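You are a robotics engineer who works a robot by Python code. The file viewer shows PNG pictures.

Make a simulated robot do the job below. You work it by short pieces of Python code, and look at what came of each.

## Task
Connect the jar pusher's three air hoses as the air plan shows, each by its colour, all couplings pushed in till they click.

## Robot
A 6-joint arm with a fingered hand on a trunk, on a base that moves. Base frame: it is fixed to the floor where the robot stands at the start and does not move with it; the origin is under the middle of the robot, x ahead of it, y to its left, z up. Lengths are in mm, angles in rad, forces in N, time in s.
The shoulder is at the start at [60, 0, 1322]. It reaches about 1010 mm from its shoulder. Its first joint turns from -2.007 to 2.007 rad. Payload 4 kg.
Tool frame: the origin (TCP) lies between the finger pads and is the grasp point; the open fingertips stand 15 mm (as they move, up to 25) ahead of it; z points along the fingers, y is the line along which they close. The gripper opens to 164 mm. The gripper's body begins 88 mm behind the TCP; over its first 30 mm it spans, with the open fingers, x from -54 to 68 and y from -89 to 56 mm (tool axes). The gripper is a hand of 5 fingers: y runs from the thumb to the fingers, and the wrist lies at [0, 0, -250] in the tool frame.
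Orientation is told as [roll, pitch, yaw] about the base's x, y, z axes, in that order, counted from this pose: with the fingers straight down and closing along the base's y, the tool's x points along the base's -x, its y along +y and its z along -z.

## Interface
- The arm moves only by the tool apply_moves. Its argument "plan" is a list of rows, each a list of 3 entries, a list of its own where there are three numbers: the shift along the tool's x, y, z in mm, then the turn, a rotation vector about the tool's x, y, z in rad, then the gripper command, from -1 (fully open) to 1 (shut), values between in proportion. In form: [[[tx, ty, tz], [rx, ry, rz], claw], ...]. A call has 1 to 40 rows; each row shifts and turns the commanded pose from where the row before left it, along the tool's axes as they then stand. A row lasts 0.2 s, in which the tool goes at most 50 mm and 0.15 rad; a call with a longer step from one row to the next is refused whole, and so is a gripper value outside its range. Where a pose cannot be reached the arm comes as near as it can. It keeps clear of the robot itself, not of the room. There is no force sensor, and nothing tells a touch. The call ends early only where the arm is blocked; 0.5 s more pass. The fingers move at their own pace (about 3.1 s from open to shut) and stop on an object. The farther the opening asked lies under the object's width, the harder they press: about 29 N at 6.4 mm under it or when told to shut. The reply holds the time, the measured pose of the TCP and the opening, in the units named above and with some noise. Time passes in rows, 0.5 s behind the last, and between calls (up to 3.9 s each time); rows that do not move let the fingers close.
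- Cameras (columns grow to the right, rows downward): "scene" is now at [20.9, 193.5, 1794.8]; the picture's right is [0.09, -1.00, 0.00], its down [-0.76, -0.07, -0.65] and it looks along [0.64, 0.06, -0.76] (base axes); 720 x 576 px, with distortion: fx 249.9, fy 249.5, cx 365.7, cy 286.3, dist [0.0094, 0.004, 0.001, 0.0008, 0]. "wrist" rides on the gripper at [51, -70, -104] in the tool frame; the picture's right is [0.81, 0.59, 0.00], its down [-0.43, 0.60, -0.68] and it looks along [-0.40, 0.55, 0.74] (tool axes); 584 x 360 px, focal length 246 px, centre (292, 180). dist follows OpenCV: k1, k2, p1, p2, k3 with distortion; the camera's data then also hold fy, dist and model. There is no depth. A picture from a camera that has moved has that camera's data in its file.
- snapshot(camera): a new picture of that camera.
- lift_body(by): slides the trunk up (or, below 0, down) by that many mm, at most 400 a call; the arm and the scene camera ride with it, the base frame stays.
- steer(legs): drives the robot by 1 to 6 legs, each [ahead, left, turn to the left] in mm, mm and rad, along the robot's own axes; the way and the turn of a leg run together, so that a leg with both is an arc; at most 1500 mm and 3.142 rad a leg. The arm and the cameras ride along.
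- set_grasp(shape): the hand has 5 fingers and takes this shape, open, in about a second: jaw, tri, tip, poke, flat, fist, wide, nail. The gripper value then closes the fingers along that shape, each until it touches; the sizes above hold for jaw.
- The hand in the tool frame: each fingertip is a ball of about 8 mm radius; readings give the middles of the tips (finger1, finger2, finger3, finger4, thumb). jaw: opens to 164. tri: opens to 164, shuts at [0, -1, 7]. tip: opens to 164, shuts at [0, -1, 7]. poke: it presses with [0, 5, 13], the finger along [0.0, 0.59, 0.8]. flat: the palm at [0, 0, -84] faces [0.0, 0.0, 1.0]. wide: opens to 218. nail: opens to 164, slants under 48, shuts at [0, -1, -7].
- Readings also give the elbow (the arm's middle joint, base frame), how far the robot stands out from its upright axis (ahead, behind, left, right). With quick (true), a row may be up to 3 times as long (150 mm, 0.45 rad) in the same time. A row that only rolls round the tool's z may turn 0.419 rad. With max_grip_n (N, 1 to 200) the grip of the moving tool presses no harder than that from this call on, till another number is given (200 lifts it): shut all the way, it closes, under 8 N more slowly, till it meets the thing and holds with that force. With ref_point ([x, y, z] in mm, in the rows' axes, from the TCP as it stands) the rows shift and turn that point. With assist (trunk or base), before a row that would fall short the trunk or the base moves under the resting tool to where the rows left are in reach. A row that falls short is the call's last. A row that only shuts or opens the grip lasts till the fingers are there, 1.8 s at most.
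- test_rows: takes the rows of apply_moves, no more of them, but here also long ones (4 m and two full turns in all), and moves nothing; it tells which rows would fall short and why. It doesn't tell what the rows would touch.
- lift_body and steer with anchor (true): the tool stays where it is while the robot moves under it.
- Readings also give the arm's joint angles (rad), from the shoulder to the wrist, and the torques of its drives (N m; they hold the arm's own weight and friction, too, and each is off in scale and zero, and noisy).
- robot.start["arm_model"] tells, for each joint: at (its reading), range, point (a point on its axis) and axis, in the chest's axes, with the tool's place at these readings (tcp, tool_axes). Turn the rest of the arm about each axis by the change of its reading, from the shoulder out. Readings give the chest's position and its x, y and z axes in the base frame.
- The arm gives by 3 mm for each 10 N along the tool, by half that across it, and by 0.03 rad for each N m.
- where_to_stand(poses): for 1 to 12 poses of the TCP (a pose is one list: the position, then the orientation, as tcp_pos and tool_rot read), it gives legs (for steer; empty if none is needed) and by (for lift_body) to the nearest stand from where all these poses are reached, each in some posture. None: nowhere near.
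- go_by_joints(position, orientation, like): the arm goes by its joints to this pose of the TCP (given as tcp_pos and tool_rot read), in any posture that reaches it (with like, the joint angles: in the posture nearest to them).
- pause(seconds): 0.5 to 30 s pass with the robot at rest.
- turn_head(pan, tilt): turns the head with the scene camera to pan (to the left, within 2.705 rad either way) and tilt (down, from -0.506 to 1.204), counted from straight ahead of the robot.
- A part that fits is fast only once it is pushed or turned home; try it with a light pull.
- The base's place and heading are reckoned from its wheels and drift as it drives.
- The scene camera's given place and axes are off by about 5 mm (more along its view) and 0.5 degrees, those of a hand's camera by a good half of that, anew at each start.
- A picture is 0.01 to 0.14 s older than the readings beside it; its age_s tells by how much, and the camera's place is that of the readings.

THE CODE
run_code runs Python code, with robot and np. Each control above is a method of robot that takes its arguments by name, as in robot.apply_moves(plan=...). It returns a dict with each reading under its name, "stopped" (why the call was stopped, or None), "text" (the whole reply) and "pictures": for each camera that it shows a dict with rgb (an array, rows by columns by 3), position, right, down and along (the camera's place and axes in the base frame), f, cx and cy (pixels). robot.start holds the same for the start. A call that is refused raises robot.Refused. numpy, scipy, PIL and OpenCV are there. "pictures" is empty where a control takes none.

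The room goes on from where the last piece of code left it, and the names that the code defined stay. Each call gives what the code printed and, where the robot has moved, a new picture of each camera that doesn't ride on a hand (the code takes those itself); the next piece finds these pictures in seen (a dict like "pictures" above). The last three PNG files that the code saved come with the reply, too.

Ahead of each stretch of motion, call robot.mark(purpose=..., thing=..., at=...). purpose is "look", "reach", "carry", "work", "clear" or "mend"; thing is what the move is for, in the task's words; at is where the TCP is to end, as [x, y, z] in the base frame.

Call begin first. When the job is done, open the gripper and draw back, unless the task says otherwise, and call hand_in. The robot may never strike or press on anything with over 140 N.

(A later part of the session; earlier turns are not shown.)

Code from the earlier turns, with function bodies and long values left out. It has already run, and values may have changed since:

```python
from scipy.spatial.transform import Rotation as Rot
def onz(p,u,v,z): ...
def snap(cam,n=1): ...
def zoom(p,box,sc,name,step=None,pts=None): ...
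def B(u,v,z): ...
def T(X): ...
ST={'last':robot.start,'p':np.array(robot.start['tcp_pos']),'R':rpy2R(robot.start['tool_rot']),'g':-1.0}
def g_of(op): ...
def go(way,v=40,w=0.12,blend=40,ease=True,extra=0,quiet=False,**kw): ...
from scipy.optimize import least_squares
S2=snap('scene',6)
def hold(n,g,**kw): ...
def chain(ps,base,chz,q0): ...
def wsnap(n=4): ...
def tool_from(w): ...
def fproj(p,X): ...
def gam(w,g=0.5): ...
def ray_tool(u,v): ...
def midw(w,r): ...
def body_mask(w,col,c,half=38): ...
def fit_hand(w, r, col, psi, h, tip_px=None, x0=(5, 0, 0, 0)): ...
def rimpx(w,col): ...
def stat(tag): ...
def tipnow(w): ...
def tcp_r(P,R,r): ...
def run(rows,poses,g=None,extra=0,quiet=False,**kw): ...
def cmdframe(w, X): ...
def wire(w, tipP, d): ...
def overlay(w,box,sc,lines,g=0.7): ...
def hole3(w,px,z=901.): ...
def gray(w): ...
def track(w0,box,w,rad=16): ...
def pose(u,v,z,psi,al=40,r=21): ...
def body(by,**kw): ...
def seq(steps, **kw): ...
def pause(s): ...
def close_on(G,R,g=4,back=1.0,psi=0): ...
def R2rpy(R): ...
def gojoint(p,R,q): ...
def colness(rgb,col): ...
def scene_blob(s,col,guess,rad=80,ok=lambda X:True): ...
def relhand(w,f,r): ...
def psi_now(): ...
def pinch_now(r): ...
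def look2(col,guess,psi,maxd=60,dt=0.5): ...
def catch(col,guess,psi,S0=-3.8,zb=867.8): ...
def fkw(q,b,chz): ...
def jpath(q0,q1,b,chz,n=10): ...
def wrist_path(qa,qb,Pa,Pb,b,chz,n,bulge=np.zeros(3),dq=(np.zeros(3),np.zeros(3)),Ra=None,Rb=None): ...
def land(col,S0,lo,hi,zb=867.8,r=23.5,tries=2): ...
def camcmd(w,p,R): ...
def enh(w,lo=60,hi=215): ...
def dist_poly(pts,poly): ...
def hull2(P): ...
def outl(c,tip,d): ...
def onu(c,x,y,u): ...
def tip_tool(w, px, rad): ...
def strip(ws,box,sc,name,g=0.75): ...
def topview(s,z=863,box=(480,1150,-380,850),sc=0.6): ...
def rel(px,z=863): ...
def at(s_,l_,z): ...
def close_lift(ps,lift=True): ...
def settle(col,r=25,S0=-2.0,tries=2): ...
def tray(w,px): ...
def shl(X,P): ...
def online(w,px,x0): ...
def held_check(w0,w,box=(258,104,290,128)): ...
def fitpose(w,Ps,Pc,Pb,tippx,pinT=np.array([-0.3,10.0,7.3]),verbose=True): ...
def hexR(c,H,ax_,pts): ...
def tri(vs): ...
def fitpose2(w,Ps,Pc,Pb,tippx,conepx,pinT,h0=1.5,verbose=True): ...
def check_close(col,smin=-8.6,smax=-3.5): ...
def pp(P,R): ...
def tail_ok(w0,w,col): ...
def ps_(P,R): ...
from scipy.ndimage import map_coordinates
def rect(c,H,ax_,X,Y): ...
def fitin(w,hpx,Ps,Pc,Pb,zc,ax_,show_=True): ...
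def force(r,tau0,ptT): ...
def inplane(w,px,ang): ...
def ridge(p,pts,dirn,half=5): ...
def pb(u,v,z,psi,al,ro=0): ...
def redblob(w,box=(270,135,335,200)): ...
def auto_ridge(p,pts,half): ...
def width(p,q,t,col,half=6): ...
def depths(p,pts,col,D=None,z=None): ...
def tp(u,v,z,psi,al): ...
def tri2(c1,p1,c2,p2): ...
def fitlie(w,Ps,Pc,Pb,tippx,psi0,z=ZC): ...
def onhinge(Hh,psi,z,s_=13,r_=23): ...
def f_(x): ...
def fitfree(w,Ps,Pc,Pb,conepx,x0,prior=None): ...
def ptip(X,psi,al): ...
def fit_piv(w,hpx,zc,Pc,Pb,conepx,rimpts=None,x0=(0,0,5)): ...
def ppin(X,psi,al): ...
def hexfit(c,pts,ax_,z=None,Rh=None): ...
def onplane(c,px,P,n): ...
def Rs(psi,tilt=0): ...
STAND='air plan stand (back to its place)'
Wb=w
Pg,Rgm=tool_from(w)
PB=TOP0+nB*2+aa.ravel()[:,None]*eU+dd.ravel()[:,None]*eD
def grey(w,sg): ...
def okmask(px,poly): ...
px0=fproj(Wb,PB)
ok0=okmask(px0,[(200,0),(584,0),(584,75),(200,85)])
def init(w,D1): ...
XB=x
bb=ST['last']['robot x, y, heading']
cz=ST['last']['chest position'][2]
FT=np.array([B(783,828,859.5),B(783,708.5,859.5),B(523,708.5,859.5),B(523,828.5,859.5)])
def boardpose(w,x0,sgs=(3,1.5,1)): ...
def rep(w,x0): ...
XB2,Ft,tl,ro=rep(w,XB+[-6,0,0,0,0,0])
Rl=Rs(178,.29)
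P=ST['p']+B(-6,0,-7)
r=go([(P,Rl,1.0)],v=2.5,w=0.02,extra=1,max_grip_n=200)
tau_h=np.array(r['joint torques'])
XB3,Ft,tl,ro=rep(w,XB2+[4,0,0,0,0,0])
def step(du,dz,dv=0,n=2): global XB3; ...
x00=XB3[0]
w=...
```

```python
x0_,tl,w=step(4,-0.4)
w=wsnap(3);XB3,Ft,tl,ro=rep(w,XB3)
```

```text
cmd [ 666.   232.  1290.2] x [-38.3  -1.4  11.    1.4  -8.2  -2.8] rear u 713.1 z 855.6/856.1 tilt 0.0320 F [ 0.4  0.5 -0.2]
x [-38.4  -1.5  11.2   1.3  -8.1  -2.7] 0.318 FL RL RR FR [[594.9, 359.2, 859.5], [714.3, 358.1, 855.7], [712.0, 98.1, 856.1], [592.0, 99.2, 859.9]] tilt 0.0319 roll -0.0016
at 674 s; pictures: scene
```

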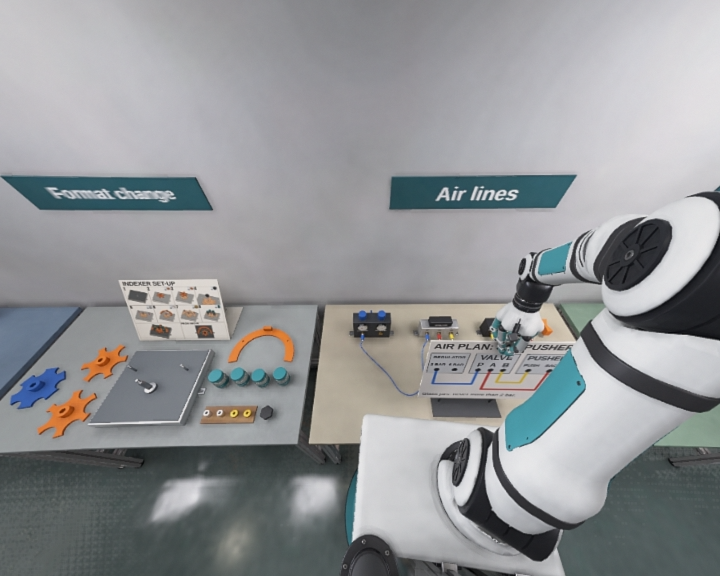

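```python
x0_,tl,w=step(2,1.5)
WSL=[]
while T(ST['p'])[0]<700:
    lag=x0_>-39.8
    x0_,tl,w=step(3 if lag else 9,0.6 if lag else -0.1,n=2);WSL.append(w)
    if len(WSL)>9: break
s=snap('scene',3);zoom(s,(380,280,600,440),6,'b.png');zoom(gam(w,.9),(0,0,584,360),2,'a.png')
```

```text
cmd [ 668.   232.  1291.7] x [-42.2  -2.2  10.    1.3  -8.   -2.7] rear u 719.6 z 857.6/857.5 tilt 0.0209 F [0.2 0.7 2.8]
cmd [ 677.   232.  1291.6] x [-41.2  -2.1  10.5   1.4  -8.1  -2.8] rear u 725.6 z 857.5/857.6 tilt 0.0234 F [0.1 0.4 1.8]
cmd [ 686.   232.  1291.5] x [-40.2  -2.   10.4   1.3  -8.1  -2.8] rear u 735.2 z 856.7/856.9 tilt 0.0251 F [ 0.5 -0.4  2.3]
cmd [ 695.   232.  1291.4] x [-34.9  -1.3   8.1   1.3  -8.1  -2.7] rear u 737.3 z 856.3/856.4 tilt 0.0415 F [ 1.4  0.2 -1. ]
cmd [ 698.  232. 1292.] x [-33.6  -0.9   9.3   1.4  -8.2  -2.8] rear u 737.1 z 855.5/855.1 tilt 0.0460 F [1.2 0.8 2. ]
cmd [ 701.   232.  1292.6] x [-40.1  -2.3   9.6   1.3  -8.1  -2.8] rear u 749.2 z 858.1/857.7 tilt 0.0286 F [1.1 0.6 3.4]
at 680 s; pictures: scene, b.png, a.png
```

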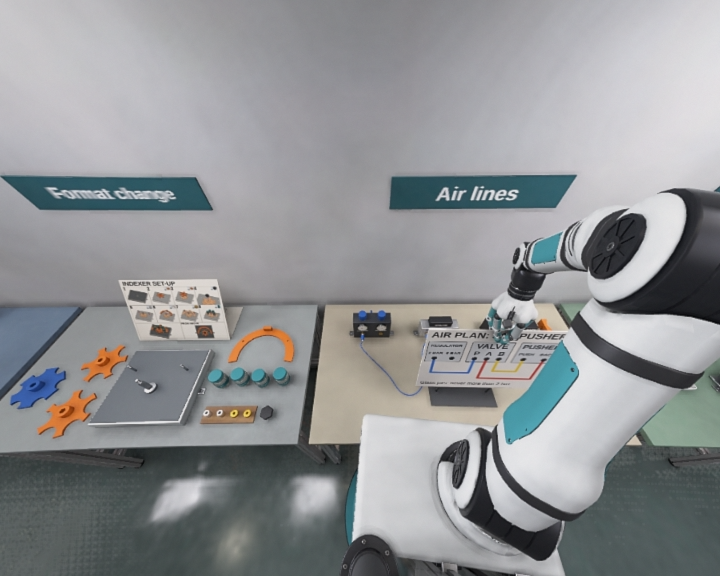

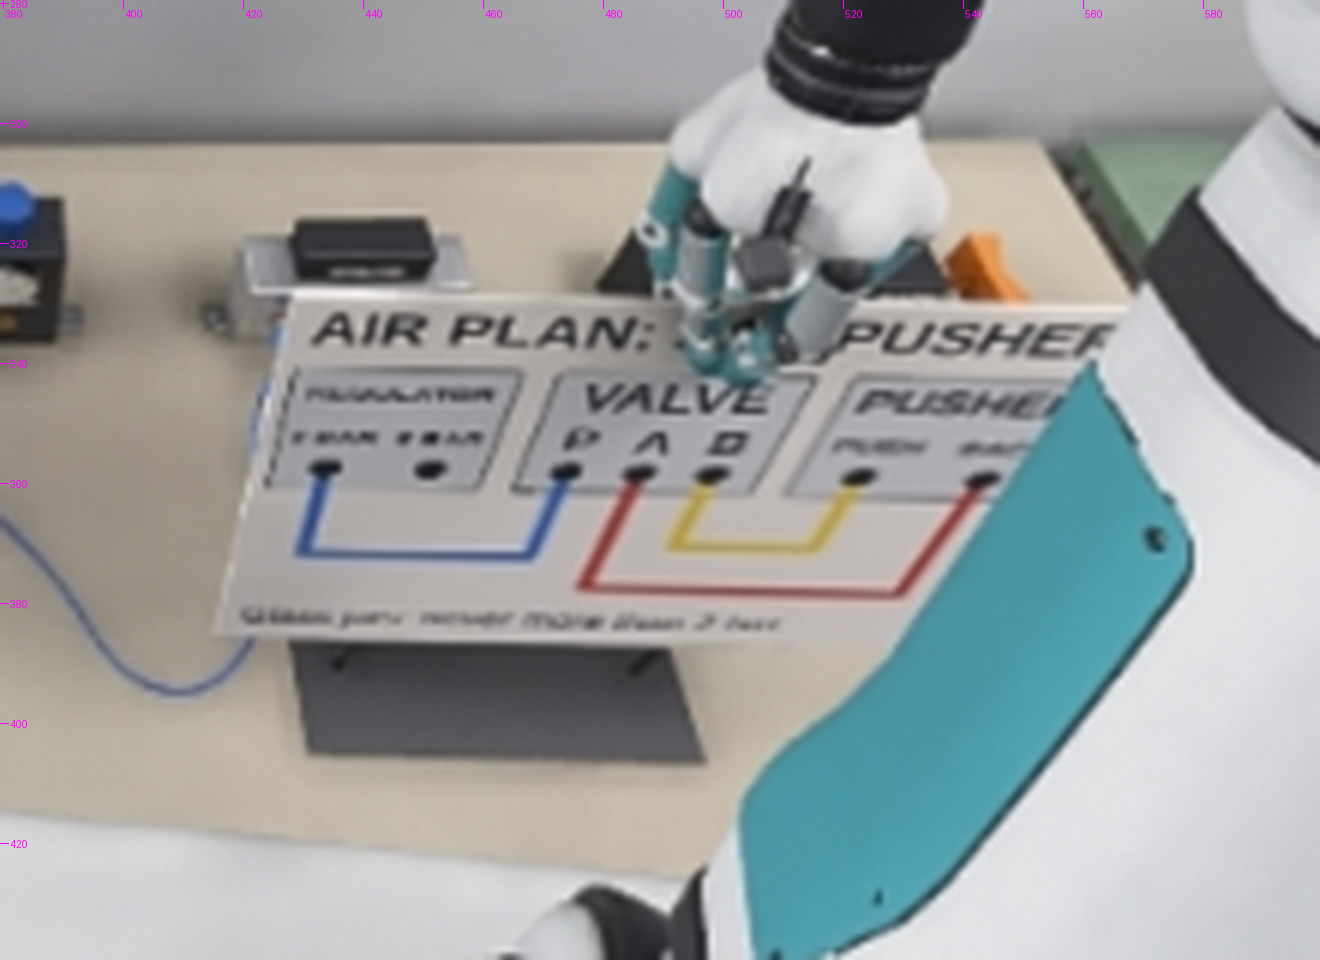

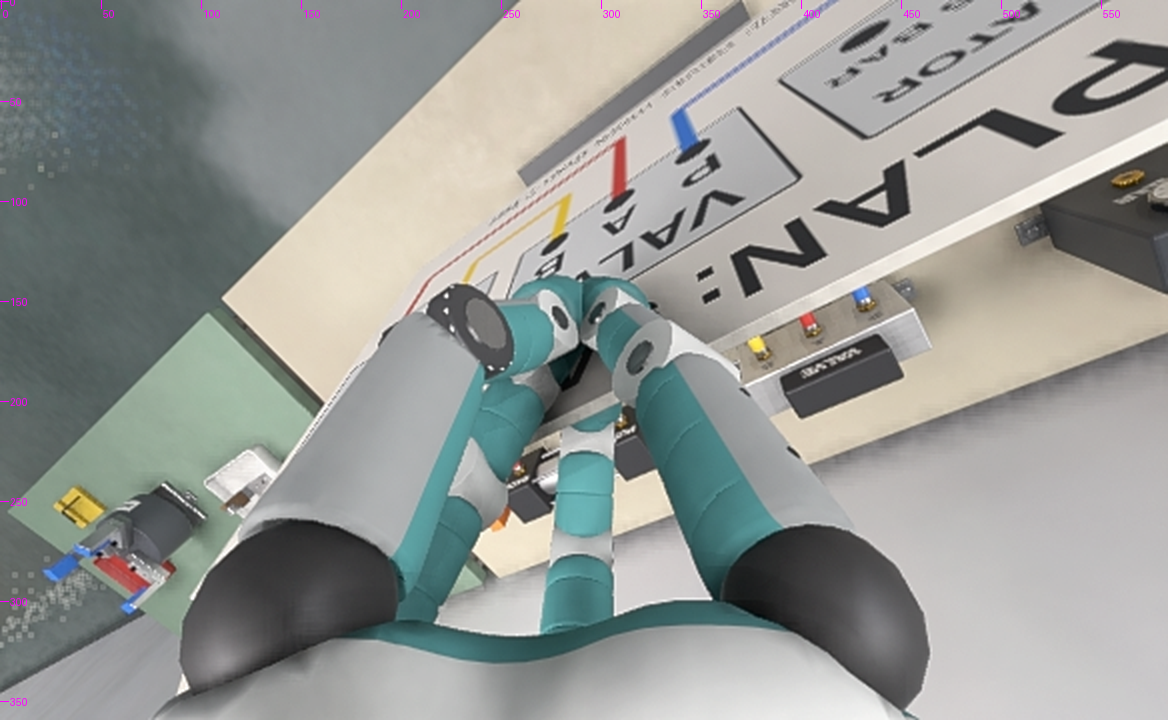

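```python
for i in range(12):
    if T(ST['p'])[0]>=749.5: break
    lag=x0_>-37.5
    x0_,tl,w=step(min(3 if lag else 10,750-T(ST['p'])[0]),0.6 if lag else -0.1,dv=0.4,n=2);WSL.append(w)
s=snap('scene',3);zoom(s,(380,280,600,440),6,'b.png')
```

```text
cmd [ 711.   232.4 1292.5] x [-37.5  -1.4   8.3   1.3  -8.1  -2.9] rear u 755.5 z 855.2/855.0 tilt 0.0362 F [0.9 0.5 3.5]
cmd [ 721.   232.8 1292.4] x [-39.4  -2.2   9.    1.3  -8.1  -2.9] rear u 768.6 z 857.0/856.7 tilt 0.0298 F [1.  0.6 4.3]
cmd [ 731.   233.2 1292.3] x [-31.6  -0.9   7.2   1.3  -8.2  -2.7] rear u 769.5 z 856.5/856.5 tilt 0.0512 F [1.6 0.7 4.1]
cmd [ 734.   233.6 1292.9] x [-32.4  -0.7   7.6   1.3  -8.2  -2.7] rear u 772.1 z 856.7/856.6 tilt 0.0509 F [1.6 0.6 4.2]
cmd [ 737.   234.  1293.5] x [-38.9  -1.9   8.3   1.4  -8.1  -2.9] rear u 782.6 z 857.6/857.4 tilt 0.0314 F [1.4 0.6 4.7]
cmd [ 747.   234.4 1293.4] x [-37.5  -1.5   8.6   1.3  -8.1  -2.9] rear u 791.0 z 857.6/857.5 tilt 0.0361 F [1.5 0.9 5.8]
cmd [ 750.   234.8 1294. ] x [-38.3  -1.7   8.4   1.3  -8.1  -2.9] rear u 798.1 z 857.8/857.8 tilt 0.0309 F [1.1 0.4 6. ]
at 685 s; pictures: scene, b.png
```

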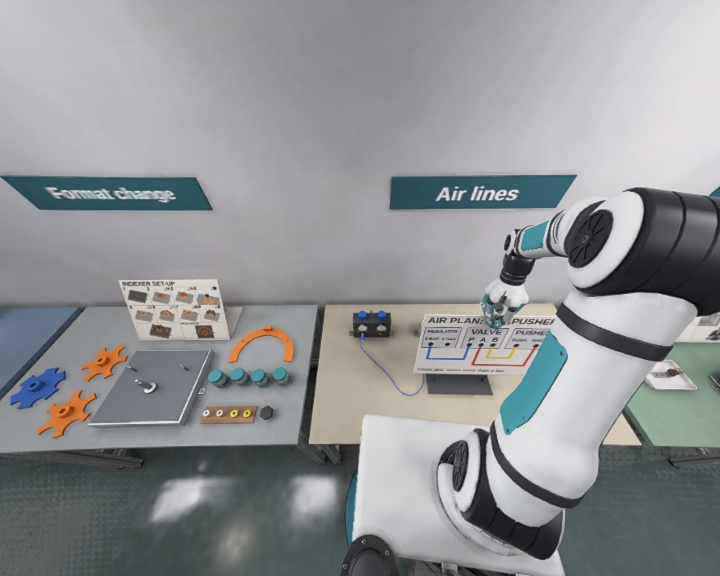

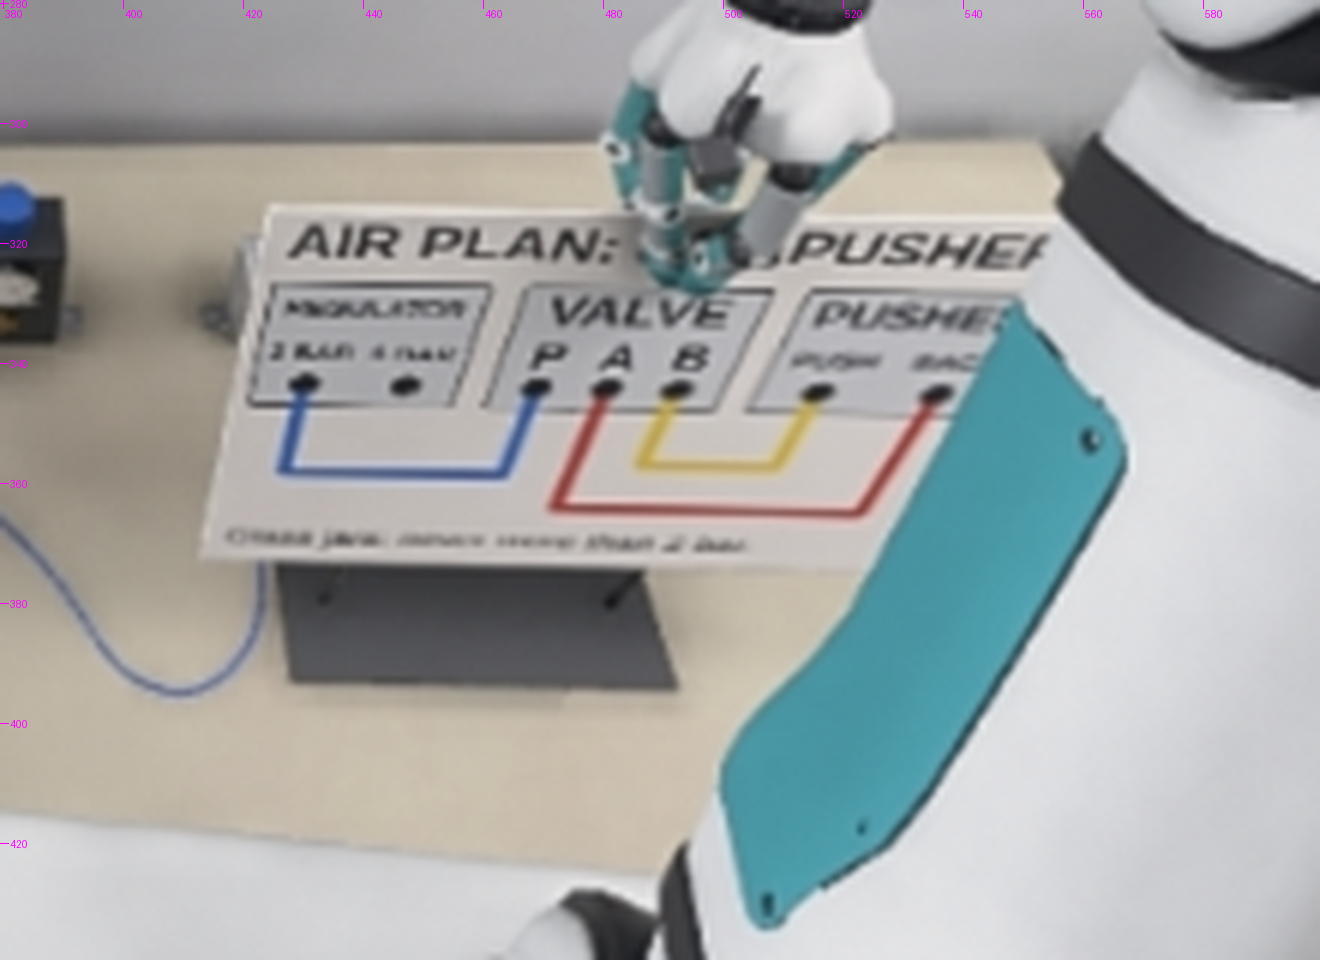

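```python
p0=ST['p'].copy();Pd=p0+B(-15,0,-6.5)
robot.mark(purpose='carry',thing=STAND,at=Pd.tolist())
tau_b=np.array(ST['last']['joint torques'])
r=go([(p0+B(-1,0,-2),Rs(178,.28),1.0),(Pd,Rs(178,.19),1.0)],v=4,w=0.025,blend=1,max_grip_n=200);print(force(r,tau_b,np.zeros(3))[0],np.round(r['fingertips'],1).tolist())
w=wsnap(3);XB4,Ft,tl,ro=rep(w,XB3+[35,0,0,0,0,0])
s=snap('scene',3);zoom(s,(380,280,600,440),6,'b.png')
```

```text
t 687.1 stopped None | tcp(T) [ 733.62  237.11 1285.3 ] rpy [-0.203, -0.002, -1.474] open 3.5 | err [-1.38  2.31 -2.2 ] [-0.003, 0.013, -0.001]
  q [0.335, 0.302, 0.0, 2.042, -0.094, 0.988, -0.332] tau [-1.52, -16.18, 0.3, -8.05, 0.35, 0.44, -0.11] base [249.0, 466.4, 0.04] chest z 1460.4
[  1.2   2.  -11.1] [[6.2, 2.1, 9.7], [5.7, 15.4, 3.0], [-4.7, 15.5, 4.2], [-4.6, 2.1, 9.0], [0.1, -5.3, 6.0]]
x [-15.2   1.1   7.3   1.2  -8.5  -2.7] 0.345 FL RL RR FR [[680.1, 366.2, 855.5], [799.6, 363.4, 856.1], [793.6, 103.5, 855.8], [673.6, 106.2, 855.2]] tilt -0.0052 roll 0.0010
at 687 s; pictures: scene, b.png
```

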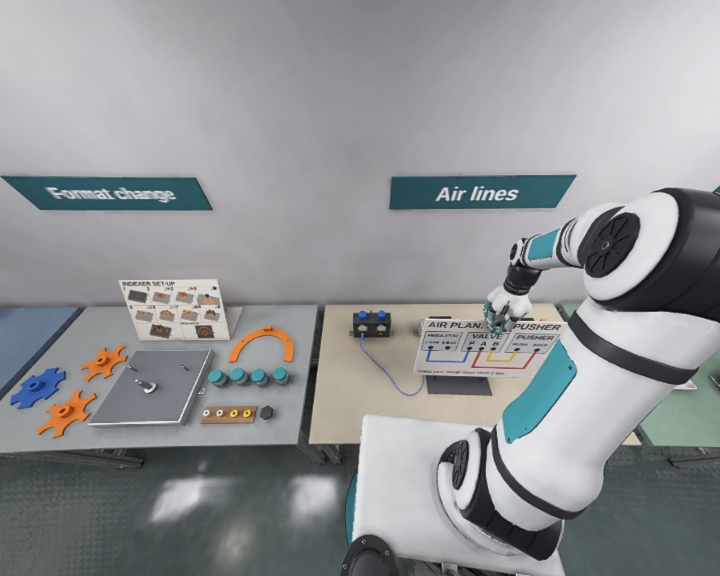

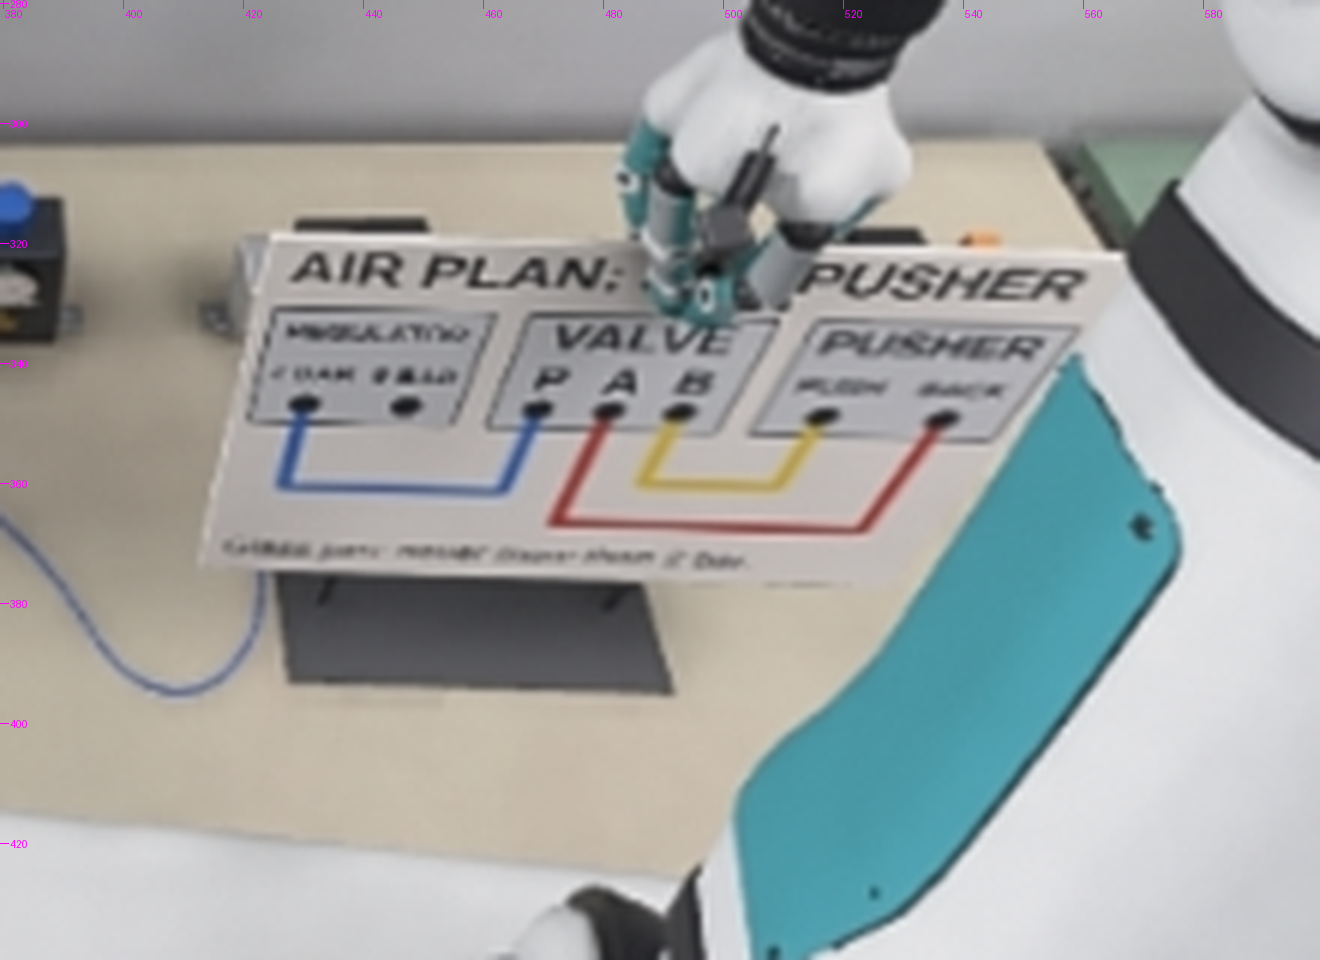

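```python
p0=ST['p'].copy();ax=-ST['R'][:,2];Pu=p0+ax*105+B(25,0,0)
robot.mark(purpose='clear',thing='air plan stand',at=Pu.tolist())
r=hold(1,g_of(60),max_grip_n=200)
r=go([(p0+ax*45,None,g_of(70)),(Pu,None,-0.6)],v=16,blend=15,extra=1)
w=wsnap(4);s=snap('scene',4);We=w
zoom(gam(w,.9),(0,0,584,360),2.4,'a.png');zoom(s,(340,280,600,440),5,'b.png')
```

```text
t 688.4 stopped None | tcp(T) [ 732.93  238.01 1284.4 ] rpy [-0.201, -0.002, -1.473] open 60.0 | err [-2.07  3.21 -3.1 ] [-0.003, 0.011, -0.0]
  q [0.335, 0.3, 0.0, 2.044, -0.093, 0.984, -0.333] tau [-0.19, -16.01, 0.52, -8.65, -0.02, 0.31, -0.13] base [249.0, 466.5, 0.04] chest z 1460.1
t 691.1 stopped None | tcp(T) [ 780.18  236.73 1388.9 ] rpy [-0.201, -0.002, -1.473] open 117.1 | err [ 0.36  2.62 -1.71] [-0.003, 0.011, -0.0]
  q [0.298, 0.255, 0.0, 1.808, -0.073, 1.267, -0.328] tau [-0.27, -16.03, 0.15, -10.17, 0.0, 0.27, -0.11] base [249.0, 466.4, 0.04] chest z 1460.1
at 691 s; pictures: scene, a.png, b.png
```

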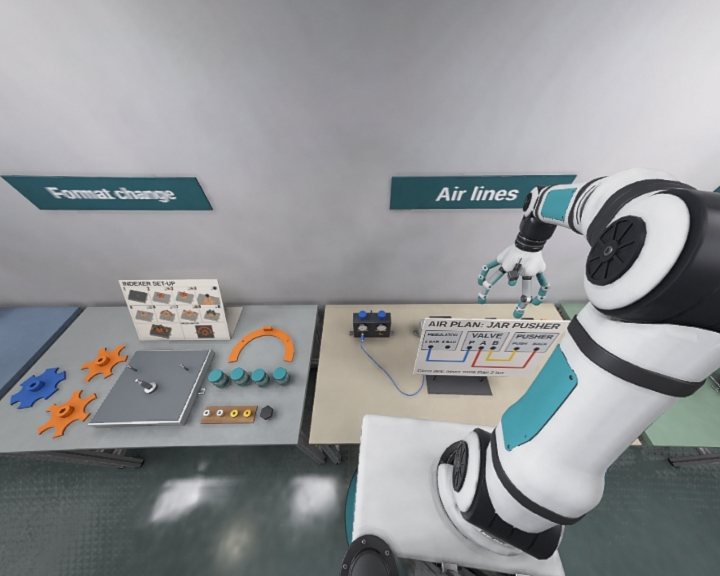

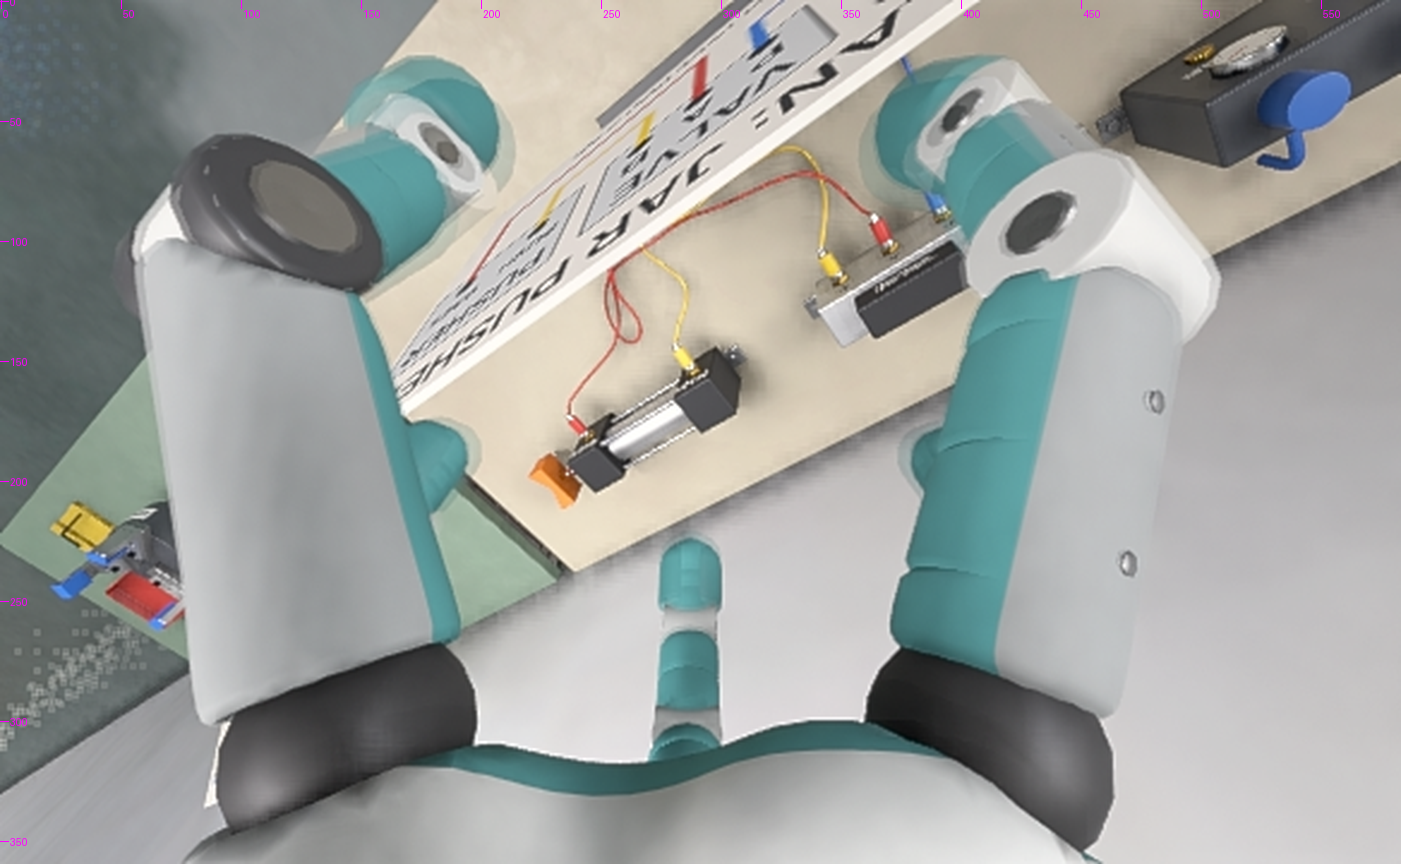

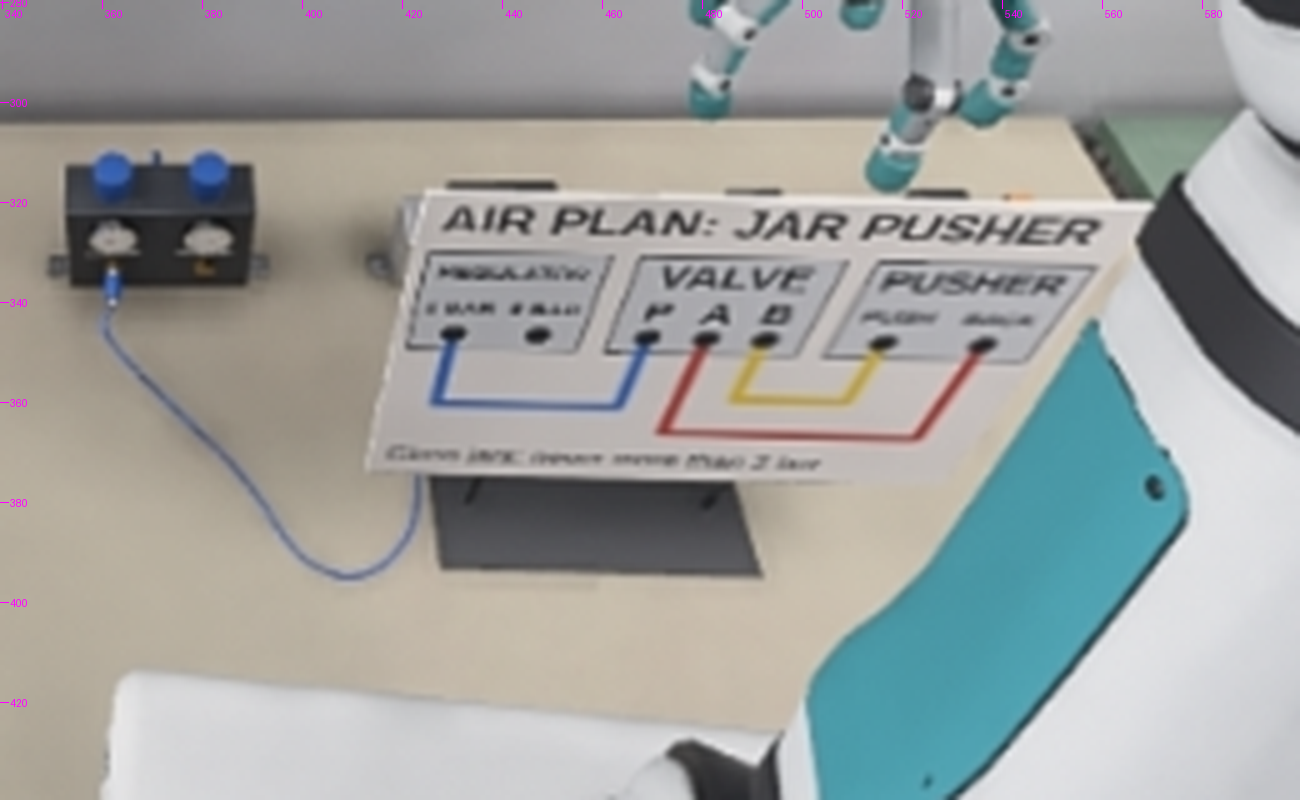

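```python
ref_now=np.mean([T(onz(s,*px,902)) for px in [(362.5,333.2),(380.5,333.2)]],0);ref_0=np.mean([T(onz(S2,*a,902)) for a in [(362.8,317.3),(380.3,318.7)]],0)
for nm,a,b_,z in (('foot FL',(427.7,393),(421.6,372),864),('foot FR',(491.8,394.6),(483.8,378.5),864),('top L',(424.8,317.6),(418.3,292.8),1304)):
    print(nm,((T(onz(s,*a,z))-ref_now)-(T(onz(S2,*b_,z))-ref_0))[:2].round())
w=wsnap(4);x,Ft,tl,ro=rep(w,np.zeros(6)) if False else (None,)*4
zoom(gam(w,.9),(210,30,420,220),6,'a.png')
Pe=B(610,225,1440);Re=Rs(178,0.0)
print(chain([(ST['p'],ST['R']),(Pe,Re)],bb,cz,ST['last']['joint angles']))
```

```text
foot FL [-25.   5.]
foot FR [-25.   5.]
top L [-22.   4.]
[([0.59, -0.32, 0.0, 2.28, -0.0, 1.18, -0.65], 'minlim', -0.01, 'jump', 0.07, 'err', 0, 'elbow', [309.0, 471.0, 1807.0], 'wrist', [610.0, 225.0, 1690.0])]
at 691 s; pictures: a.png
```

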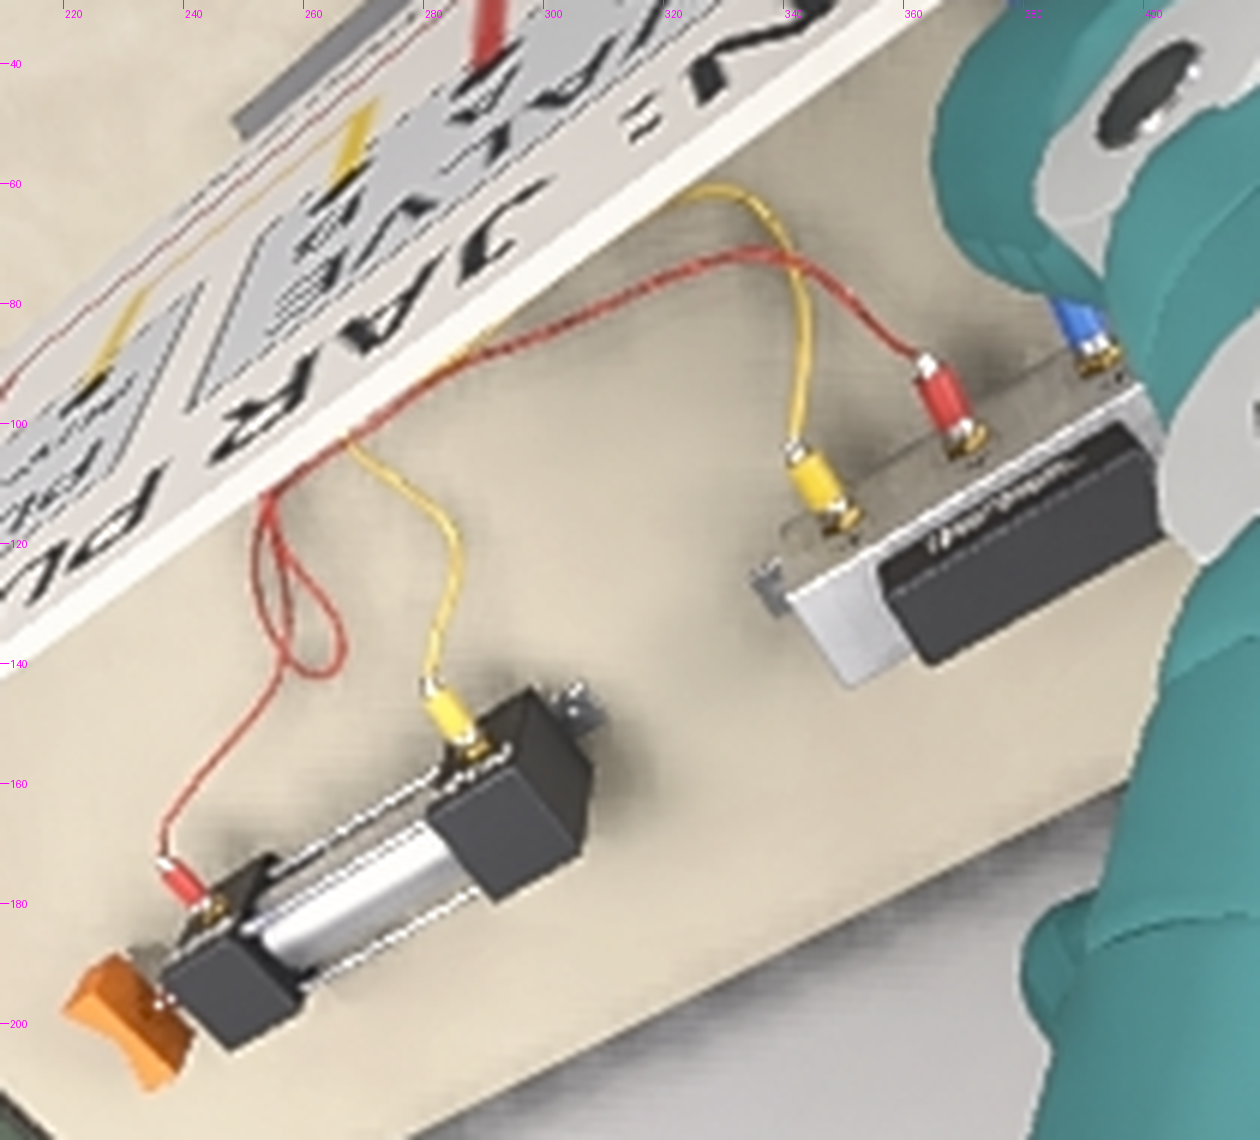

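```python
Pe=B(635,170,1435);Re=Rs(178,0.15)
cs=chain([(ST['p'],ST['R']),(Pe,Re)],bb,cz,ST['last']['joint angles']);print(cs);assert cs[0][2]>0.05
robot.mark(purpose='clear',thing='air plan stand',at=Pe.tolist())
r=go([(Pe,Re,-1.0)],v=25,extra=1)
w=wsnap(3);s=snap('scene',4)
zoom(gam(w,.9),(0,0,584,360),2,'a.png');zoom(s,(290,260,640,460),4,'b.png')
```

```text
[([0.6, -0.07, 0.0, 2.07, -0.1, 1.26, -0.62], 'minlim', 0.15, 'jump', 0.04, 'err', 0, 'elbow', [377.0, 414.0, 1815.0], 'wrist', [672.0, 169.0, 1682.0])]
t 694.5 stopped None | tcp(T) [ 635.11  172.7  1433.8 ] rpy [-0.165, 0.001, -1.47] open 163.2 | err [ 0.11  2.7  -1.2 ] [-0.0, 0.015, 0.003]
  q [0.597, -0.056, 0.0, 2.059, -0.101, 1.271, -0.621] tau [-0.98, -10.01, 0.49, -10.1, -0.08, 0.2, -0.03] base [249.0, 466.4, 0.04] chest z 1460.8
at 694 s; pictures: scene, a.png, b.png
```

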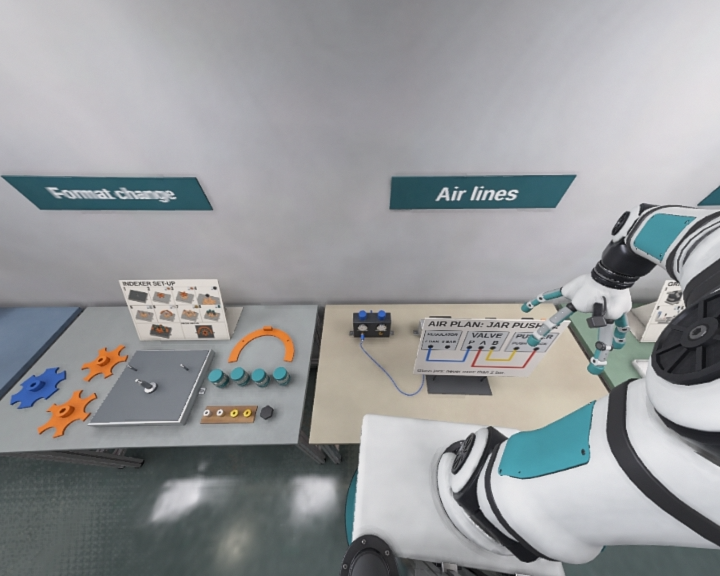

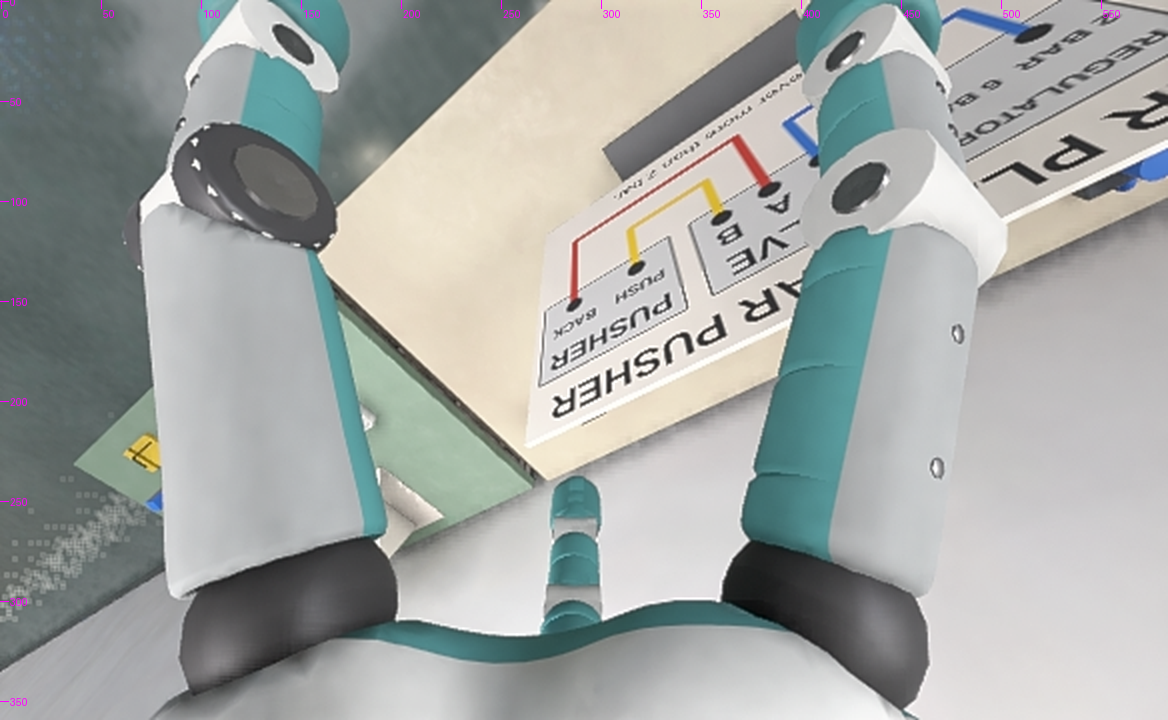

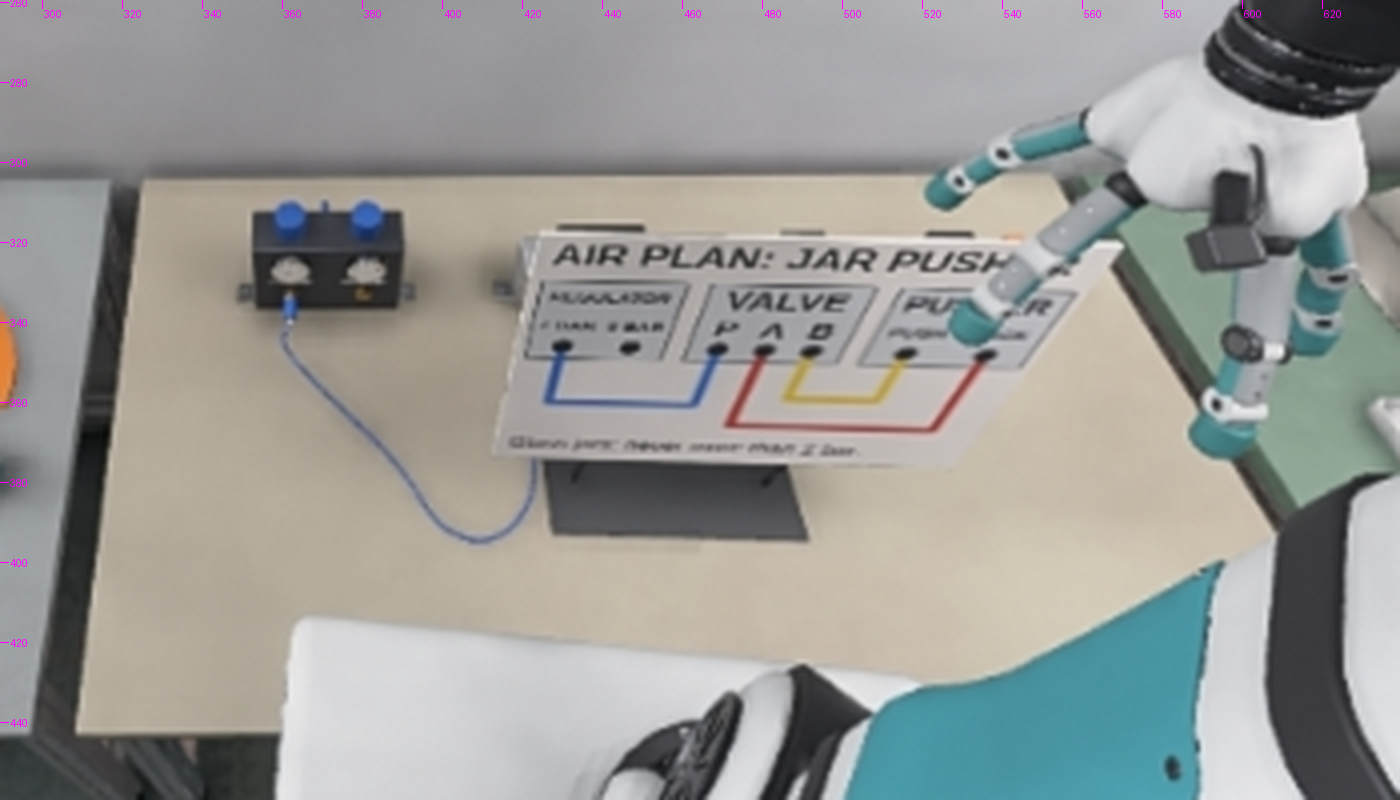

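Request:
hand_in()

```text
Handed in.
```

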